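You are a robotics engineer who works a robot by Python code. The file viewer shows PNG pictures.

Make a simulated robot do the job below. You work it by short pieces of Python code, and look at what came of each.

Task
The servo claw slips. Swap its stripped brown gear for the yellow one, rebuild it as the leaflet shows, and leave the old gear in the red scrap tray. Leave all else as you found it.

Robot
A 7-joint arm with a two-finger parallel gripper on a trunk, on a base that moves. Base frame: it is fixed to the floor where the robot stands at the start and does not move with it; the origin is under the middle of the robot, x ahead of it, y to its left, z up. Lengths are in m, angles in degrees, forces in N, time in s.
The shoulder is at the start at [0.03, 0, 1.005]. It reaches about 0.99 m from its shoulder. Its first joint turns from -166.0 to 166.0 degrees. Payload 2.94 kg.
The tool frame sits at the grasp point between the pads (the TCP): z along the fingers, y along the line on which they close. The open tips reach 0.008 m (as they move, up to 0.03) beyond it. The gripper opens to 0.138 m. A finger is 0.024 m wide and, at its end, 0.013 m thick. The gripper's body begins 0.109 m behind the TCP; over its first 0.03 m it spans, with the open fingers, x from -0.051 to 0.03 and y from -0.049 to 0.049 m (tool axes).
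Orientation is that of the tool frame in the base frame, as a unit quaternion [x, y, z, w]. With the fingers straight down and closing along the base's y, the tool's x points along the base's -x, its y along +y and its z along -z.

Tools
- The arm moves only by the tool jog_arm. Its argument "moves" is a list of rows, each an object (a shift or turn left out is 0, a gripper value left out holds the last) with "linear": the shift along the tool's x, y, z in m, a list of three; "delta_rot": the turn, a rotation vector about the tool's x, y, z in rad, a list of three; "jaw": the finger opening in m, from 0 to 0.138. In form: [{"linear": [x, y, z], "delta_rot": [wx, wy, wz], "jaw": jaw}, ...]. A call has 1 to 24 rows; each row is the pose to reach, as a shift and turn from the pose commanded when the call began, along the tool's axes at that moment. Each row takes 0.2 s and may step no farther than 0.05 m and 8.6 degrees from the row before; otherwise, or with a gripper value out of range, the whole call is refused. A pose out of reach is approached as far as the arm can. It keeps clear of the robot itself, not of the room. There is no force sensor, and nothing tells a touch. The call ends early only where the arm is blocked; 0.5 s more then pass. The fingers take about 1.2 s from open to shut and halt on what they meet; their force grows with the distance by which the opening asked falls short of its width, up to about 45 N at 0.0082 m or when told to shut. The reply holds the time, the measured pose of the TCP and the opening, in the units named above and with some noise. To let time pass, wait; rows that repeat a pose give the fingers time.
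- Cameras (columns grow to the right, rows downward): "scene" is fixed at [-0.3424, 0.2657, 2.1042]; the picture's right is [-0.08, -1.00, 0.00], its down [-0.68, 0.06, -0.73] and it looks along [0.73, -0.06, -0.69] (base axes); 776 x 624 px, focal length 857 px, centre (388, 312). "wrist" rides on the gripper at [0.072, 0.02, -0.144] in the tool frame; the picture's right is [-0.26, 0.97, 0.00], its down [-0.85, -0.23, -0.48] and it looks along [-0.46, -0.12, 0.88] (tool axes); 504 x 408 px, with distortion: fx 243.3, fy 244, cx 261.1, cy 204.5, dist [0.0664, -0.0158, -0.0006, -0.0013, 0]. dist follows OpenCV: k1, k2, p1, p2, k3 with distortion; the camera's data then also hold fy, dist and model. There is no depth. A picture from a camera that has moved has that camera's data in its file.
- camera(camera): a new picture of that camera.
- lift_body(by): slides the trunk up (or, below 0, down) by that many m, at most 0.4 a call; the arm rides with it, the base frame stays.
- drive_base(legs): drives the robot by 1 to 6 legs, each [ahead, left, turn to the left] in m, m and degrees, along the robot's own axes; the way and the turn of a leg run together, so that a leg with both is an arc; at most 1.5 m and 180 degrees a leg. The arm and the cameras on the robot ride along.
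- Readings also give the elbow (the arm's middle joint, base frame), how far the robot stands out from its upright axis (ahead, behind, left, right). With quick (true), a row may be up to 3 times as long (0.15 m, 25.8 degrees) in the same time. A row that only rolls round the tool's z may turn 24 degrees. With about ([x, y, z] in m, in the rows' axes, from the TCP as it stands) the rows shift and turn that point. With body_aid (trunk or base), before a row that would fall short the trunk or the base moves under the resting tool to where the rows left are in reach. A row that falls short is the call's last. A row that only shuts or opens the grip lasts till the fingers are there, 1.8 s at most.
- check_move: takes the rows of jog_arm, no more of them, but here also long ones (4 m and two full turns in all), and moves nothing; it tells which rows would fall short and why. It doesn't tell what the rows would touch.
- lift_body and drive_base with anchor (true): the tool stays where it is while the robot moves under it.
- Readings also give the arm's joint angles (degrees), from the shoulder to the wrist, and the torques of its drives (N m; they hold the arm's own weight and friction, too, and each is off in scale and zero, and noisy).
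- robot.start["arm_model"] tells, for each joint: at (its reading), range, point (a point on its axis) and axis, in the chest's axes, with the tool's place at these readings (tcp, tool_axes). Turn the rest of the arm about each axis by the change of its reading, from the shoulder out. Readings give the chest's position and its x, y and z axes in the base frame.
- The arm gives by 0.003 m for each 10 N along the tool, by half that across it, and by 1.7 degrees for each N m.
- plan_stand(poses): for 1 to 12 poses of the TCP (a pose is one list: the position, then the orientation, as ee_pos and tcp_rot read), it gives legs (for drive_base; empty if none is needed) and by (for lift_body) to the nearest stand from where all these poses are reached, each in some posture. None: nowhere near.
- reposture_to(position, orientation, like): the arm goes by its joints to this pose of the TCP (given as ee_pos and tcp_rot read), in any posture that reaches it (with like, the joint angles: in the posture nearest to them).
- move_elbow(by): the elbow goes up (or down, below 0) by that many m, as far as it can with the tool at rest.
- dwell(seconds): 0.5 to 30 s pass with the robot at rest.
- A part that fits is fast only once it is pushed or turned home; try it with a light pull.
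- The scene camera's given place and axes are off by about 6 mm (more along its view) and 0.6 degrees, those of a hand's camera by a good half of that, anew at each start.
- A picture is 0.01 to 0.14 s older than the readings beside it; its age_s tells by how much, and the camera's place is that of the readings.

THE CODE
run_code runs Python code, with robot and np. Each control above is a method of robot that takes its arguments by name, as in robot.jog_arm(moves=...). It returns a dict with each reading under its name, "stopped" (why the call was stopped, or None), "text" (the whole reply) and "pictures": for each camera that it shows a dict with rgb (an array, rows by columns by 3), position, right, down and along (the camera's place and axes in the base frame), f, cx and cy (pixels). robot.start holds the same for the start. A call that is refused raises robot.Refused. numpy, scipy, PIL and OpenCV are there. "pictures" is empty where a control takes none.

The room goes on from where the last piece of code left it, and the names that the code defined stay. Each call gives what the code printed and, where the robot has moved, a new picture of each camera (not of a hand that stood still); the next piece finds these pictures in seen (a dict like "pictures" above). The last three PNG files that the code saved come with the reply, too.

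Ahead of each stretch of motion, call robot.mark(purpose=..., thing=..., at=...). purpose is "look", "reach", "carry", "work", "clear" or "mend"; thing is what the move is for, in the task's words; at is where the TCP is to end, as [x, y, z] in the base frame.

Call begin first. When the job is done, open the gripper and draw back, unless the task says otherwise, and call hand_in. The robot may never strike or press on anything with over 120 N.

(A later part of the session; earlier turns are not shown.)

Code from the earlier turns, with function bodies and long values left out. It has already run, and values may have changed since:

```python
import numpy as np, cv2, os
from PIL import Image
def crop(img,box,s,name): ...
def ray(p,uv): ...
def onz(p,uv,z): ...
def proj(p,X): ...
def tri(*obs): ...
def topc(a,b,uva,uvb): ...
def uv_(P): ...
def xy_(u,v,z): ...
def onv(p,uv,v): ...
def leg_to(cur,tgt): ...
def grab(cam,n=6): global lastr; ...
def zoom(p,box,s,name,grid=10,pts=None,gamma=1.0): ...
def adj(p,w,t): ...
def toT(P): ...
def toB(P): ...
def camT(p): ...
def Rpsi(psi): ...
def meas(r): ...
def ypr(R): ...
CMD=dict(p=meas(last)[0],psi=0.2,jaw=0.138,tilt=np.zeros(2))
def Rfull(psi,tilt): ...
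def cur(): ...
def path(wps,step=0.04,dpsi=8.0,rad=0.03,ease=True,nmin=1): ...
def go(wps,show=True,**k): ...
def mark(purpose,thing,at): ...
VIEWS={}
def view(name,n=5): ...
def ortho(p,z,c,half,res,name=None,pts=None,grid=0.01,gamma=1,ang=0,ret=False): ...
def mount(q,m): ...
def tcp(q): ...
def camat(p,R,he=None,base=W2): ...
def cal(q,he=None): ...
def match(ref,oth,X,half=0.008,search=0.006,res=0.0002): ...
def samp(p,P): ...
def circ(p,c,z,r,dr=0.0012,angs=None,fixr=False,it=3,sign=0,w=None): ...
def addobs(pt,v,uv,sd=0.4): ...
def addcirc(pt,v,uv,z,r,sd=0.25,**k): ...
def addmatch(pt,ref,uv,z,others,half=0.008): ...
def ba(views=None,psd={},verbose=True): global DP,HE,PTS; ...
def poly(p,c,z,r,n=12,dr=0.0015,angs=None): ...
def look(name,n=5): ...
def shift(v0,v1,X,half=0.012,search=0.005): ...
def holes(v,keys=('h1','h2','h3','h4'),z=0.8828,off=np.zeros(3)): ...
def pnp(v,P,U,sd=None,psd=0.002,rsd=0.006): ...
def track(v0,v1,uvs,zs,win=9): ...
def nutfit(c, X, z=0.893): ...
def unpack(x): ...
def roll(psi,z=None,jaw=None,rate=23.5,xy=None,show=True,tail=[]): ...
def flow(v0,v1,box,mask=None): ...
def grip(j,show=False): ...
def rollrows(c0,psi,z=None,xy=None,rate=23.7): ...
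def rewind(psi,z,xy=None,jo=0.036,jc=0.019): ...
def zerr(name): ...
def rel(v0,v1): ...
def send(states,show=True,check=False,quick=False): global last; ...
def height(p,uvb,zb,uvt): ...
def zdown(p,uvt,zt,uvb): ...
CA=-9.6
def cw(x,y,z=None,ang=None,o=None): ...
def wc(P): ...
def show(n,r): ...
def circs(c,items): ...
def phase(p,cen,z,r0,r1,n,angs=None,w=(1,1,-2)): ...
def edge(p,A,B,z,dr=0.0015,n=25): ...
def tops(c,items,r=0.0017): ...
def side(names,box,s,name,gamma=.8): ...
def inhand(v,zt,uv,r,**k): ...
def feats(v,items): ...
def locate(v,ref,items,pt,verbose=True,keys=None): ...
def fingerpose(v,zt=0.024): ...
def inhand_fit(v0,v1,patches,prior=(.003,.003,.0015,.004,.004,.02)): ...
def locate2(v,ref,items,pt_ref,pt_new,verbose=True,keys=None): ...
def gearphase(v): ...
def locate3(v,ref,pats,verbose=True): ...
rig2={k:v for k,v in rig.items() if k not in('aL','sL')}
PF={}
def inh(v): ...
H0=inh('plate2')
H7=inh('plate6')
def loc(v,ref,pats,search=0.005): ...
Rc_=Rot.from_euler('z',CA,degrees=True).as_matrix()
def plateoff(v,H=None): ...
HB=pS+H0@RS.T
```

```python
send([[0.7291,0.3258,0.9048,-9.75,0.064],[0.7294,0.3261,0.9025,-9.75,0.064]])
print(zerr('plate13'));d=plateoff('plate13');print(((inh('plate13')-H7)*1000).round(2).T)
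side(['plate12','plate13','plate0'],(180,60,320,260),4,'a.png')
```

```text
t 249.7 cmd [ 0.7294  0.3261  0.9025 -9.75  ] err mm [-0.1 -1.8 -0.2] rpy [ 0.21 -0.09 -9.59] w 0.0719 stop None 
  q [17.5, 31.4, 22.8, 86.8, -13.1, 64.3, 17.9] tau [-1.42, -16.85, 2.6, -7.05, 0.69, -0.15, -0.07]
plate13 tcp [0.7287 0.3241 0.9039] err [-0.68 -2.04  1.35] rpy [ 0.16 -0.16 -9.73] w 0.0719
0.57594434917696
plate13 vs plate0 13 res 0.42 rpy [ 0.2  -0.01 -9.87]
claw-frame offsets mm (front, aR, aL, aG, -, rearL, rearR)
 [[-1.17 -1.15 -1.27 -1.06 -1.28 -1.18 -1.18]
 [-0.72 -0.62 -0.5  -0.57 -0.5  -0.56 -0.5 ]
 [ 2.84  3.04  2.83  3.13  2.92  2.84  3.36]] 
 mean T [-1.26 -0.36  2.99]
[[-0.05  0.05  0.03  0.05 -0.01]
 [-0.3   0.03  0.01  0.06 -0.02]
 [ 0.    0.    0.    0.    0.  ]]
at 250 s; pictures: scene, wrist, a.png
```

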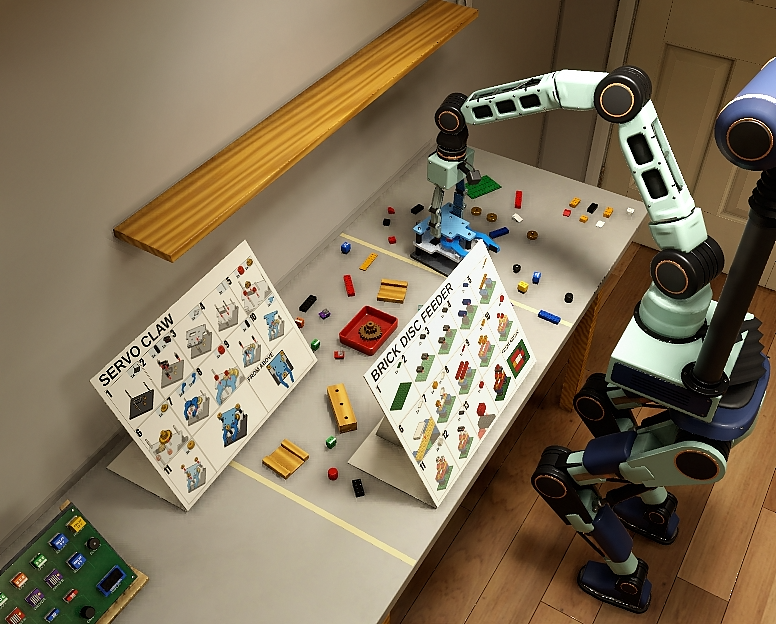

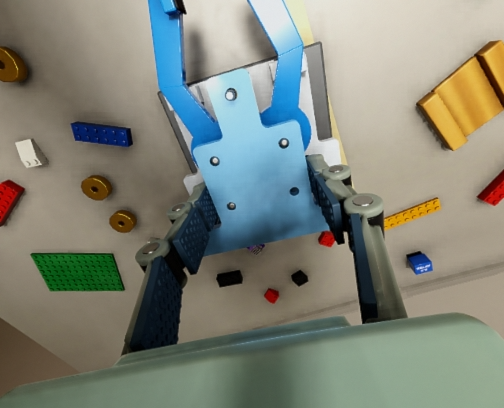

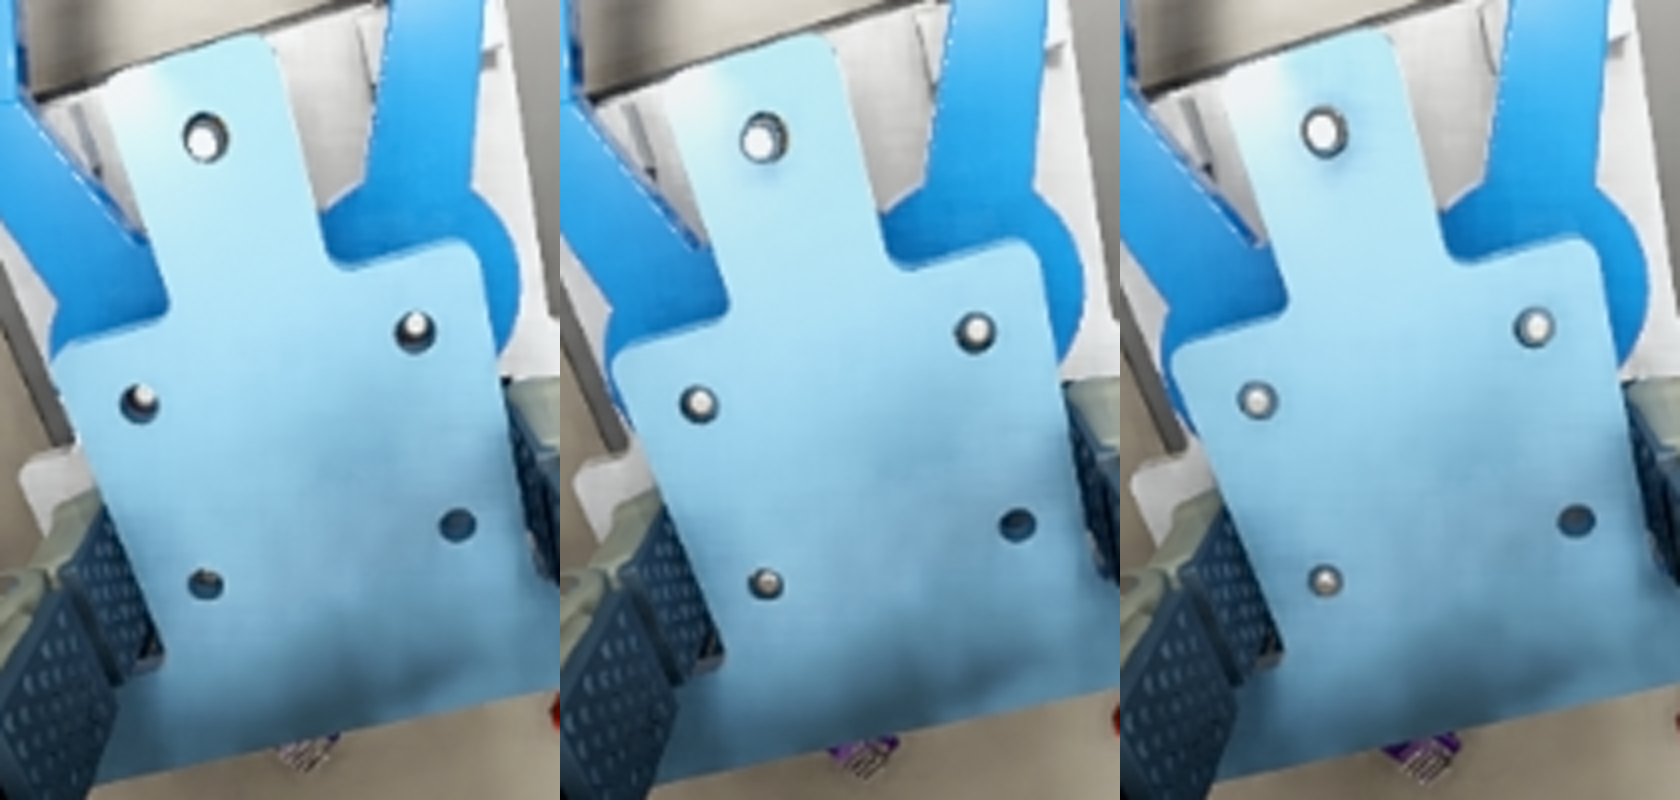

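```python
send([[0.7299,0.3265,0.8982,-9.75,0.064]])
print(zerr('plate14'));d=plateoff('plate14');print(((inh('plate14')-H7)*1000).round(2).T)
side(['plate13','plate14','plate0'],(180,60,320,260),4,'a.png')
```

```text
t 250.0 cmd [ 0.7299  0.3265  0.8982 -9.75  ] err mm [-0.7 -1.4  4.6] rpy [ 0.36 -0.02 -9.59] w 0.0719 stop None 
  q [17.5, 31.5, 22.8, 86.8, -13.1, 64.1, 17.9] tau [-0.09, -13.73, 2.07, -4.39, 0.58, -0.77, -0.11]
plate14 tcp [0.7292 0.3251 0.9035] err [-0.71 -1.38  5.35] rpy [ 0.34 -0.06 -9.83] w 0.0719
4.972673834898189
plate14 vs plate0 12 res 0.51 rpy [ 0.29  0.15 -9.9 ]
claw-frame offsets mm (front, aR, aL, aG, -, rearL, rearR)
 [[-1.21 -1.17 -1.29 -1.06 -1.28 -1.17 -1.17]
 [-0.75 -0.66 -0.53 -0.62 -0.52 -0.57 -0.57]
 [ 1.78  1.97  1.89  2.12  2.04  2.09  2.28]] 
 mean T [-1.28 -0.4   2.02]
[[-0.05  0.05  0.03  0.01 -0.01]
 [-0.2   0.03  0.03  0.05 -0.02]
 [ 0.    0.    0.    0.    0.  ]]
at 250 s; pictures: scene, wrist, a.png
```

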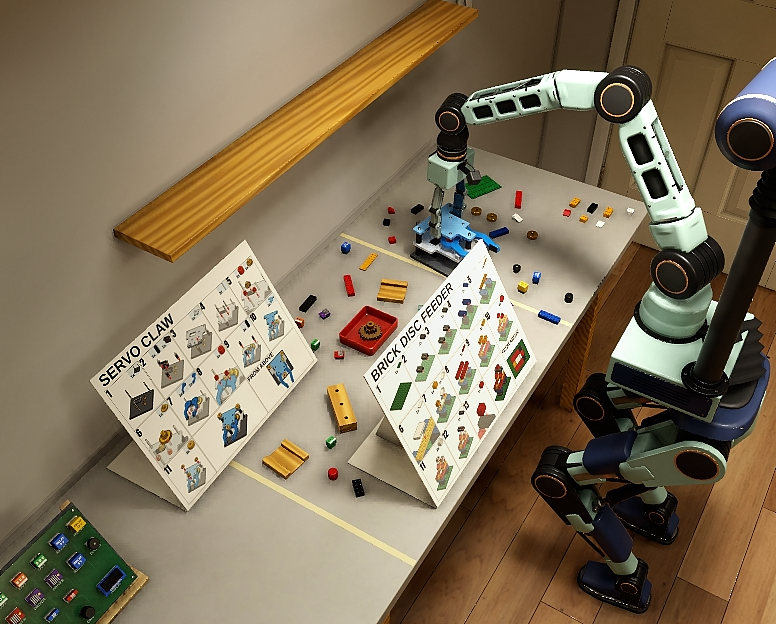

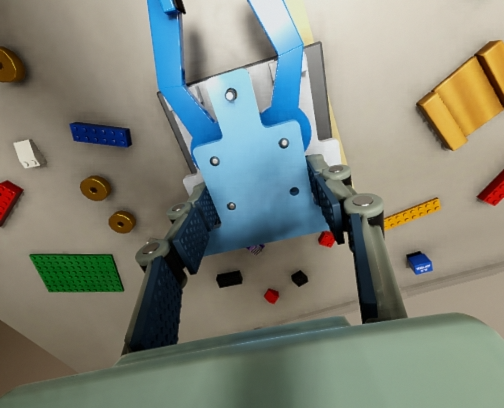

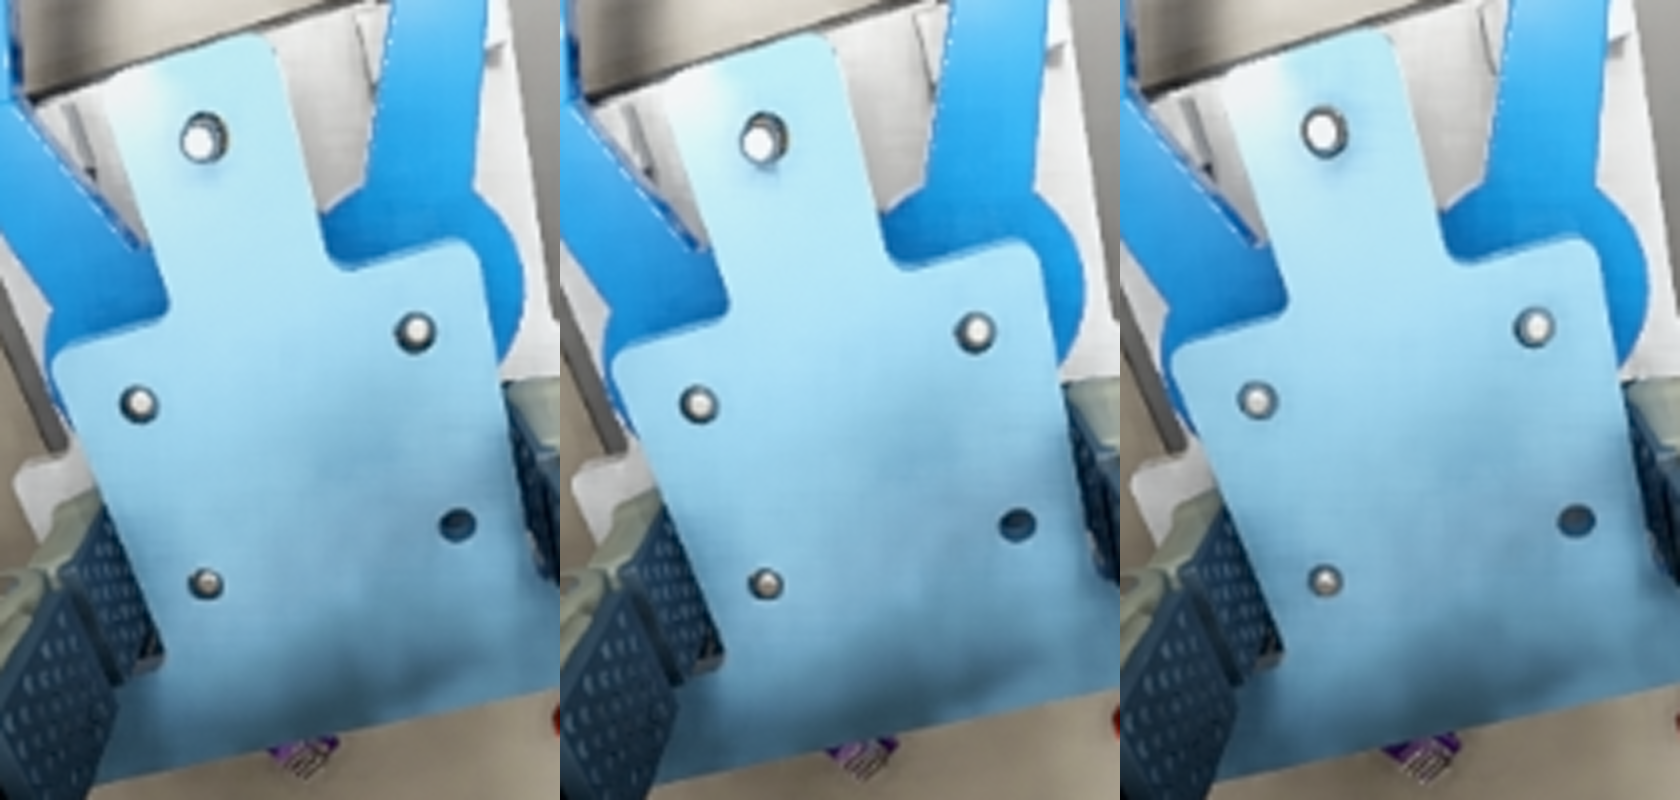

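```python
print(((inh('plate0')-H0)*1000).round(2).T)
p,R=locate3('sp13','sp0',rig2);c1=camat(p,R,base=VIEWS['sp13']);c0=cal('sp0')
ims=[]
for c in (c0,c1):
    ims.append(ortho(c,0.876,cw(0,18,.876),(0.05,0.045),0.000125,ret=True,ang=CA,gamma=.7).astype(np.uint8))
Image.fromarray(np.hstack(ims)).save('a.png')
side(['plate14','plate0'],(200,130,310,220),8,'b.png')
```

```text
[[-0.01  0.09  0.04 -0.    0.01]
 [ 0.    0.02  0.1   0.02 -0.01]
 [ 0.    0.    0.    0.    0.  ]]
sp13 vs sp0 ['p3', 'b3', 'b1', 'base1', 'base2'] res 0.6 rpy [-0.01 -0.08 -9.64]
at 250 s; pictures: a.png, b.png
```

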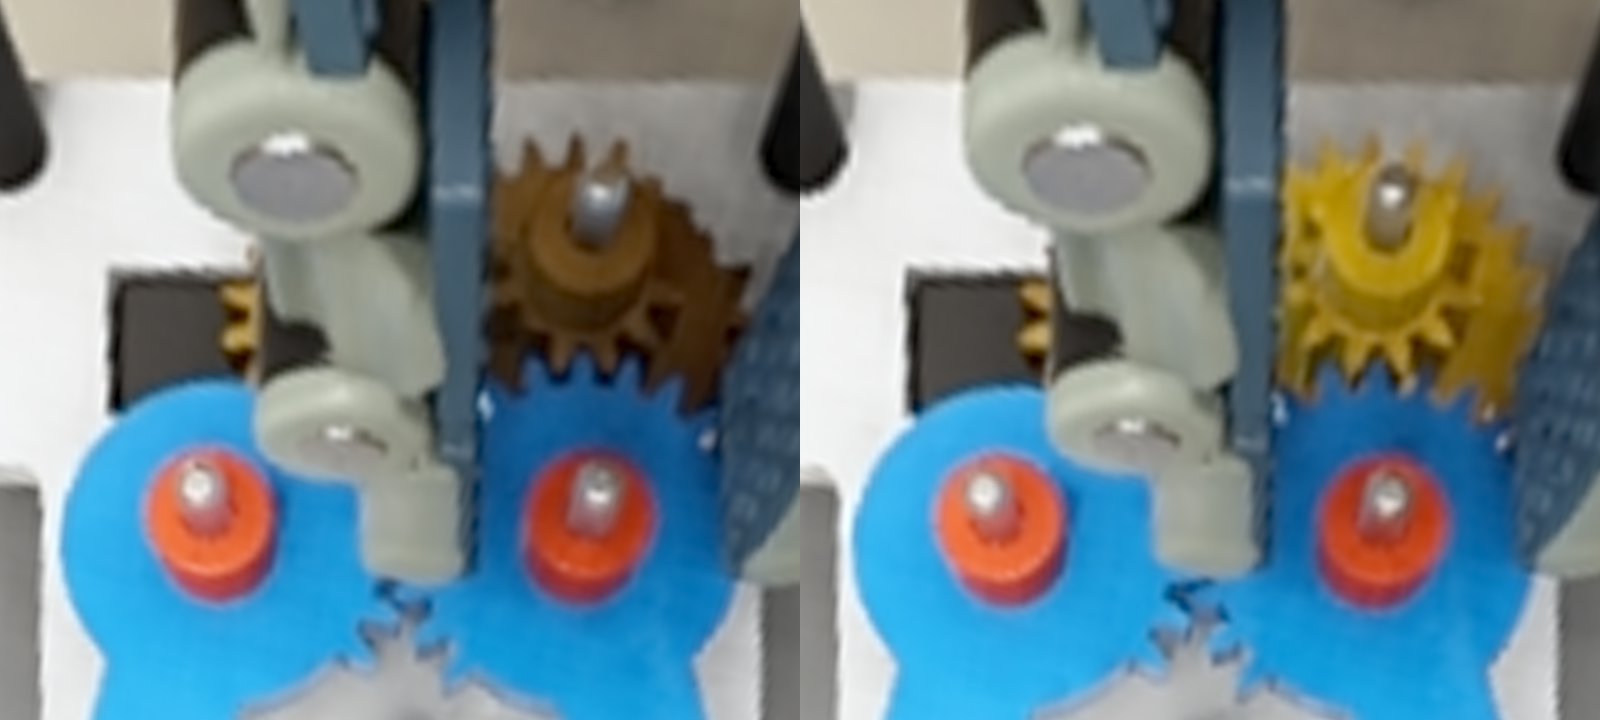

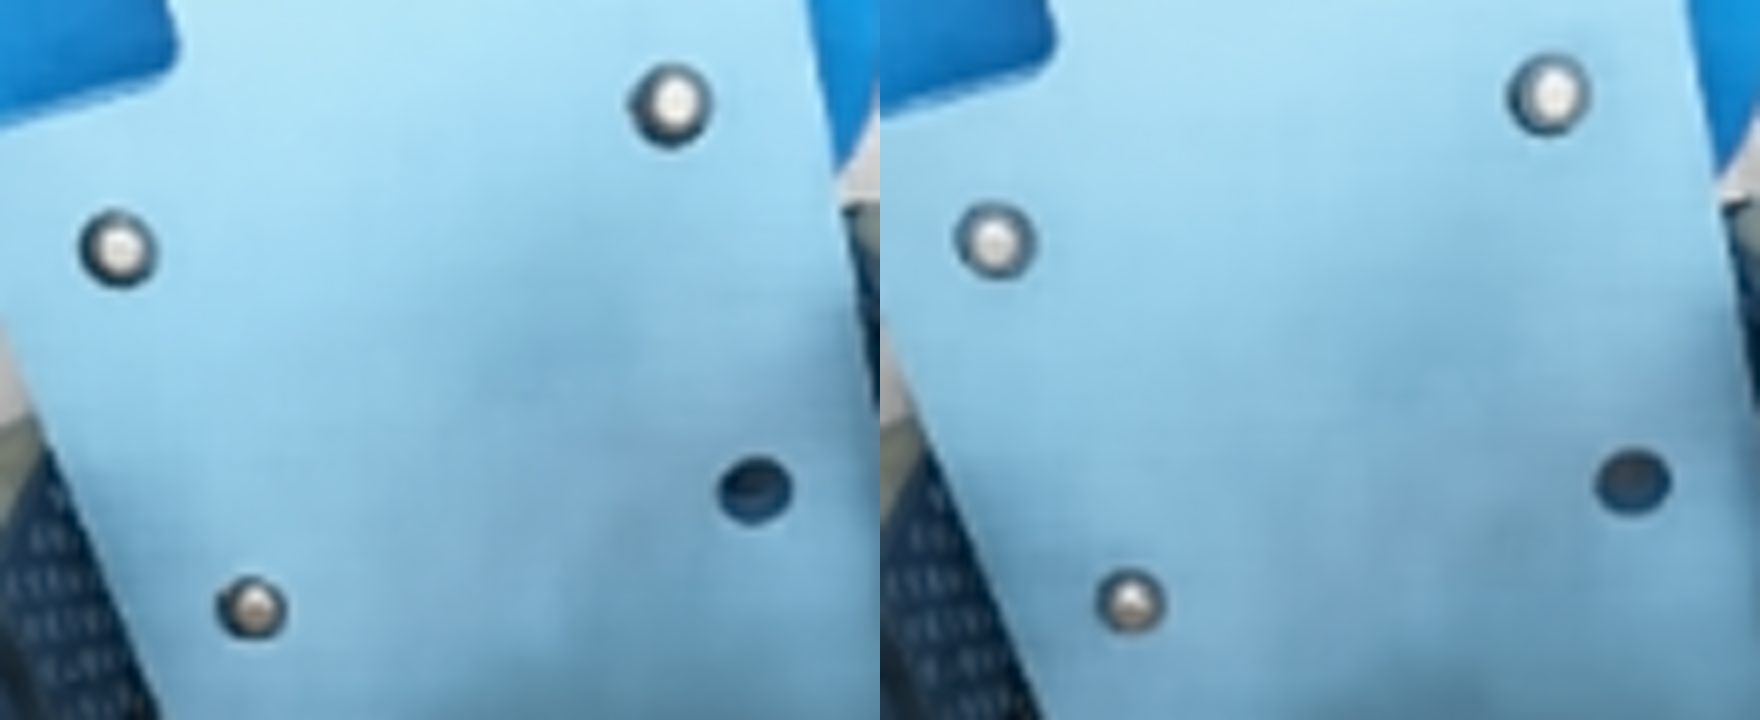

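```python
r=robot.dwell(seconds=0.5);last=r
p,R=meas(r);print(r['time_s'],(p-CMD['p'])*1000,r['joint torques'])
print(zerr('plate15'));d=plateoff('plate15');print(((inh('plate15')-H7)*1000).round(2).T)
side(['plate14','plate15','plate0'],(180,60,320,260),4,'a.png')
```

```text
250.5 [-0.7255 -1.446   4.6   ] [-0.08, -13.89, 2.37, -5.05, 0.58, -0.32, -0.09]
plate15 tcp [0.7292 0.3251 0.9036] err [-0.73 -1.4   5.35] rpy [ 0.35 -0.03 -9.82] w 0.0719
4.976728705039846
plate15 vs plate0 13 res 0.5 rpy [ 0.27  0.09 -9.87]
claw-frame offsets mm (front, aR, aL, aG, -, rearL, rearR)
 [[-1.25 -1.22 -1.34 -1.13 -1.35 -1.25 -1.25]
 [-0.73 -0.63 -0.51 -0.58 -0.51 -0.57 -0.52]
 [ 1.75  1.95  1.82  2.09  1.96  1.97  2.28]] 
 mean T [-1.34 -0.36  1.97]
[[-0.15  0.05  0.02  0.02 -0.02]
 [-0.44  0.03  0.03  0.05 -0.01]
 [ 0.    0.    0.    0.    0.  ]]
at 251 s; pictures: scene, wrist, a.png
```

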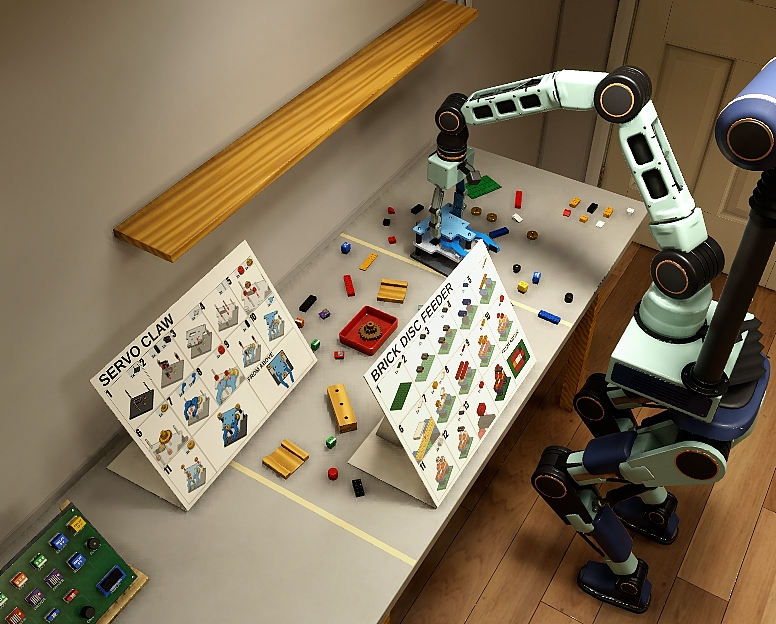

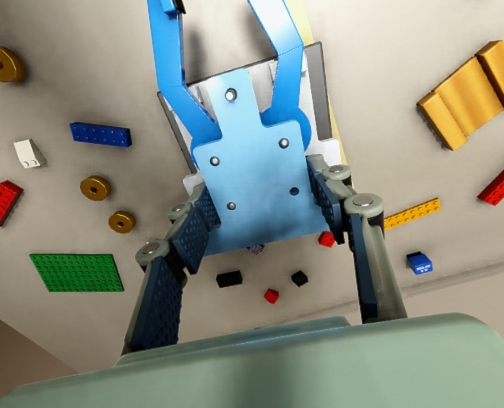

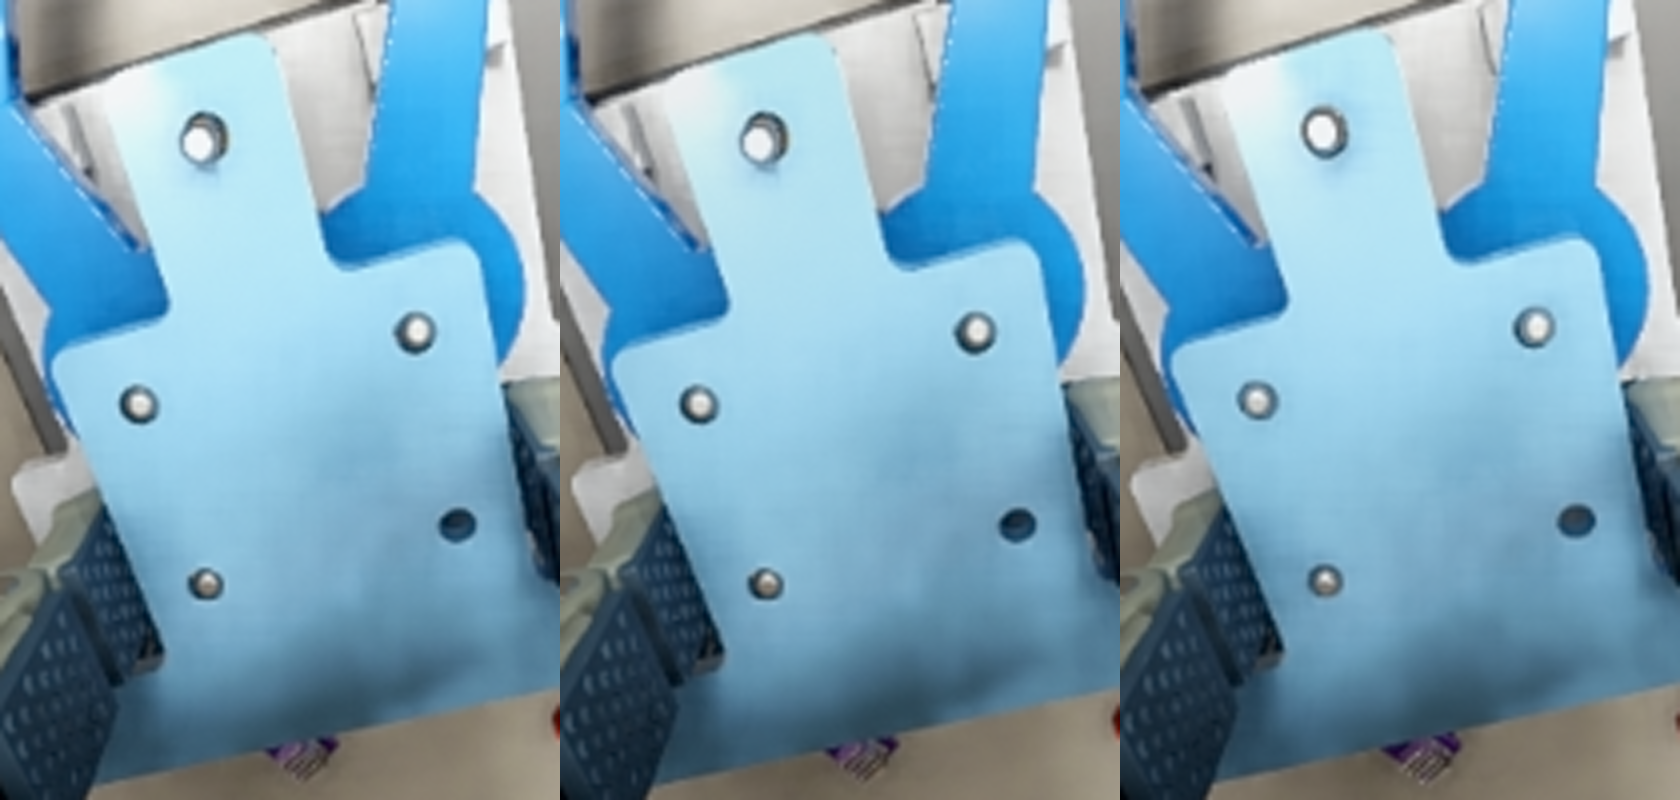

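```python
mark('work','top plate',[0.7299,0.3268,0.9005])
send([[0.7308,0.3272,0.8968,-9.55,0.064],[0.7304,0.3272,0.8952,-9.85,0.064],[0.7300,0.3268,0.8945,-9.75,0.064]])
print(zerr('plate16'));d=plateoff('plate16');print(((inh('plate16')-H7)*1000).round(2).T)
side(['plate15','plate16','plate0'],(180,60,320,260),4,'a.png')
```

```text
t 251.3 cmd [ 0.73    0.3268  0.8945 -9.75  ] err mm [-0.8 -1.7  8.2] rpy [ 0.36 -0.02 -9.59] w 0.0719 stop None 
  q [17.4, 31.7, 22.7, 86.6, -13.1, 64.1, 17.9] tau [-0.9, -8.84, 0.88, -3.91, 0.11, -1.28, 0.0]
plate16 tcp [0.7292 0.3252 0.9036] err [-0.8  -1.55  9.06] rpy [ 0.35 -0.03 -9.82] w 0.0719
8.630757776432073
plate16 vs plate0 13 res 0.5 rpy [ 0.28  0.08 -9.88]
claw-frame offsets mm (front, aR, aL, aG, -, rearL, rearR)
 [[-1.26 -1.23 -1.35 -1.14 -1.36 -1.26 -1.26]
 [-0.7  -0.6  -0.48 -0.55 -0.48 -0.54 -0.49]
 [ 1.72  1.93  1.79  2.07  1.93  1.94  2.27]] 
 mean T [-1.34 -0.33  1.95]
[[-0.08  0.04  0.02  0.01 -0.02]
 [-0.38  0.03  0.05  0.04 -0.  ]
 [ 0.    0.    0.    0.    0.  ]]
at 251 s; pictures: scene, wrist, a.png
```

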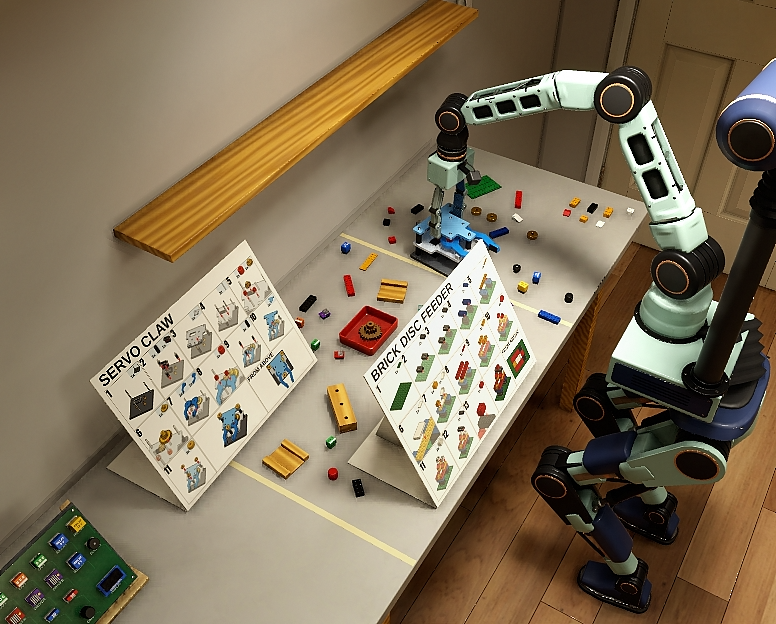

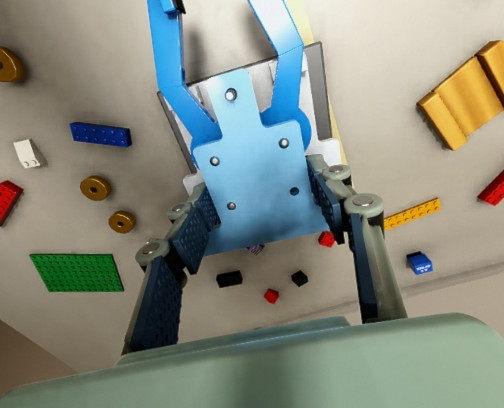

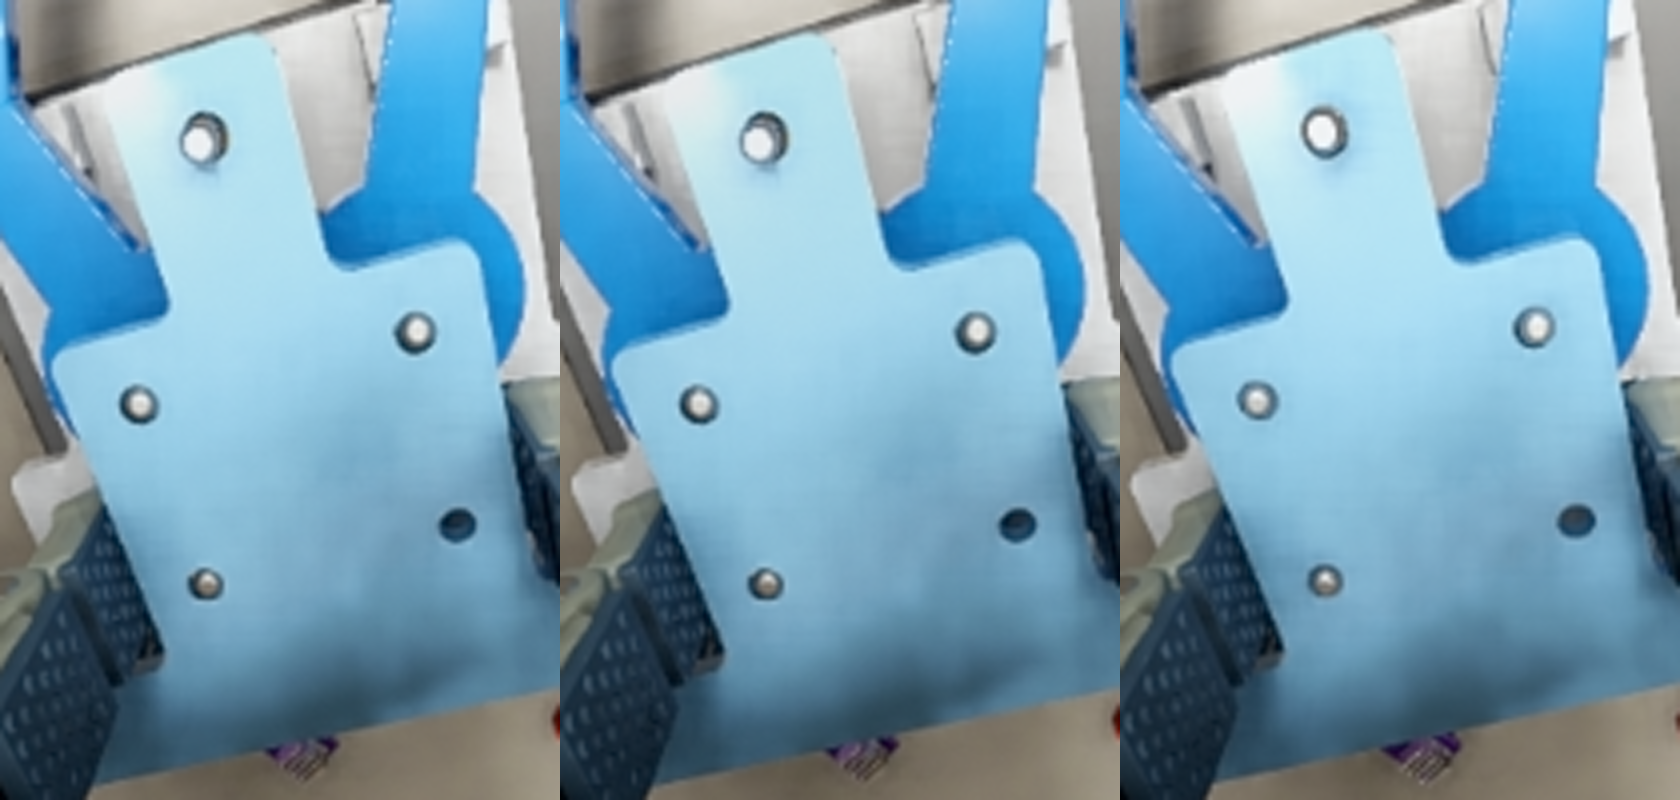

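```python
mark('clear','top plate',[0.7295,0.3262,0.9025])
send([[0.7295,0.3262,0.9025,-9.75,0.064],[0.7295,0.3262,0.9025,-9.75,0.085]])
c=look('plate17')
def platepose(v,search=0.005):
    p,R=loc(v,'plate0',PF,search);cv=camat(p,R,base=VIEWS[v]);o=[]
    for X in HB:
        Y,r,e,ok=circ(cv,X+[-.001,0,0],X[2],0.0034,sign=1,dr=0.0012);o.append(np.r_[((Y-X)@Rc_*1000)[:2],r*2000,e*1000])
    print(np.array(o).round(2).T);return cv
cv=platepose('plate17')
side(['y','plate17'],(140,30,370,280),4,'a.png')
```

```text
t 252.0 cmd [ 0.7295  0.3262  0.9025 -9.75  ] err mm [-0.6 -0.4  1.7] rpy [ 0.17 -0.19 -9.55] w 0.0847 stop None 
  q [17.4, 31.5, 22.7, 86.5, -13.0, 64.6, 17.7] tau [0.25, -16.27, 1.71, -7.27, 0.04, -0.08, -0.11]
plate17 tcp [0.7286 0.3248 0.9038] err [-0.89 -1.42  1.29] rpy [ 0.12 -0.1  -9.74] w 0.0847
plate17 vs plate0 12 res 0.48 rpy [ 0.06  0.01 -9.78]
[[-0.74 -0.93 -1.21 -0.67 -1.17]
 [-0.62 -0.38 -0.34  0.35  0.23]
 [ 7.32  6.91  6.86  7.07  6.77]
 [ 0.14  0.05  0.05  0.05  0.05]]
at 252 s; pictures: scene, wrist, a.png
```

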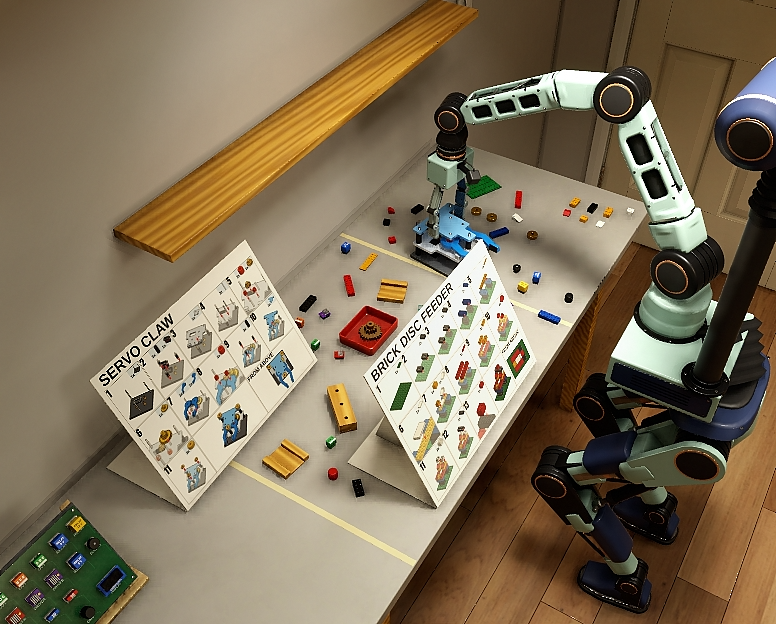

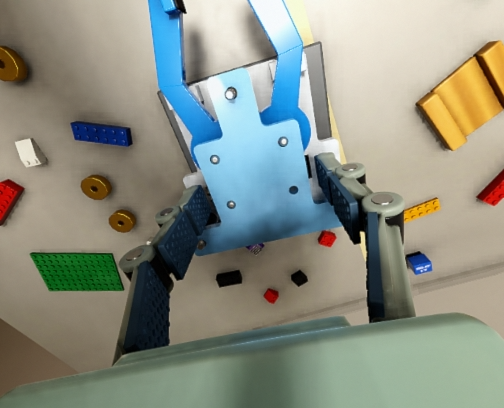

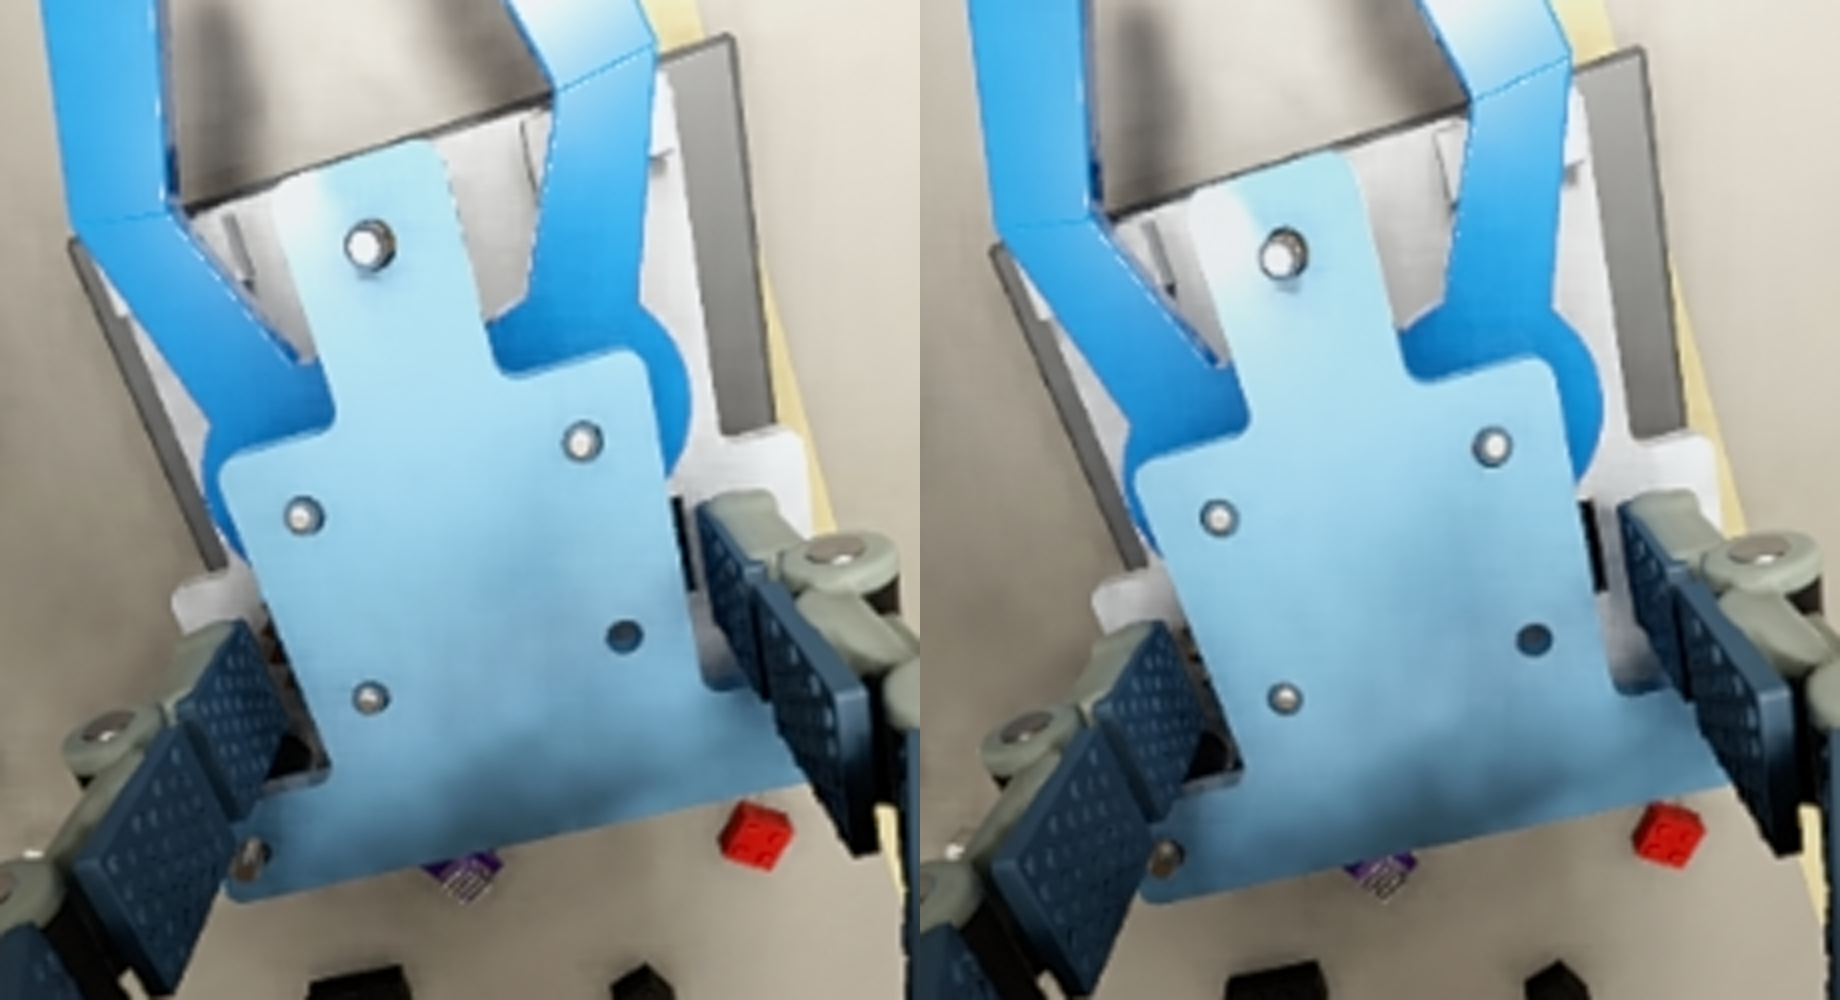

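```python
side(['y','plate17'],(180,205,240,265),14,'a.png')
side(['sp0','sp13'],(225,205,265,265),12,'b.png',gamma=.5)
side(['sp0','sp13'],(340,185,390,240),12,'c.png',gamma=.5)
a=Image.open('b.png');b=Image.open('c.png');I=Image.new('RGB',(max(a.width,b.width),a.height+b.height));I.paste(a,(0,0));I.paste(b,(0,a.height));I.save('b.png')
s=grab('scene');print(type(s),s.keys() if isinstance(s,dict) else '')
zoom(s,(400,195,510,280),12,'c.png',gamma=.7)
```

```text
<class 'dict'> dict_keys(['position', 'right', 'down', 'along', 'f', 'cx', 'cy', 'age_s', 'rgb', 'rgbf', 'possd'])
at 252 s; pictures: a.png, b.png, c.png
```

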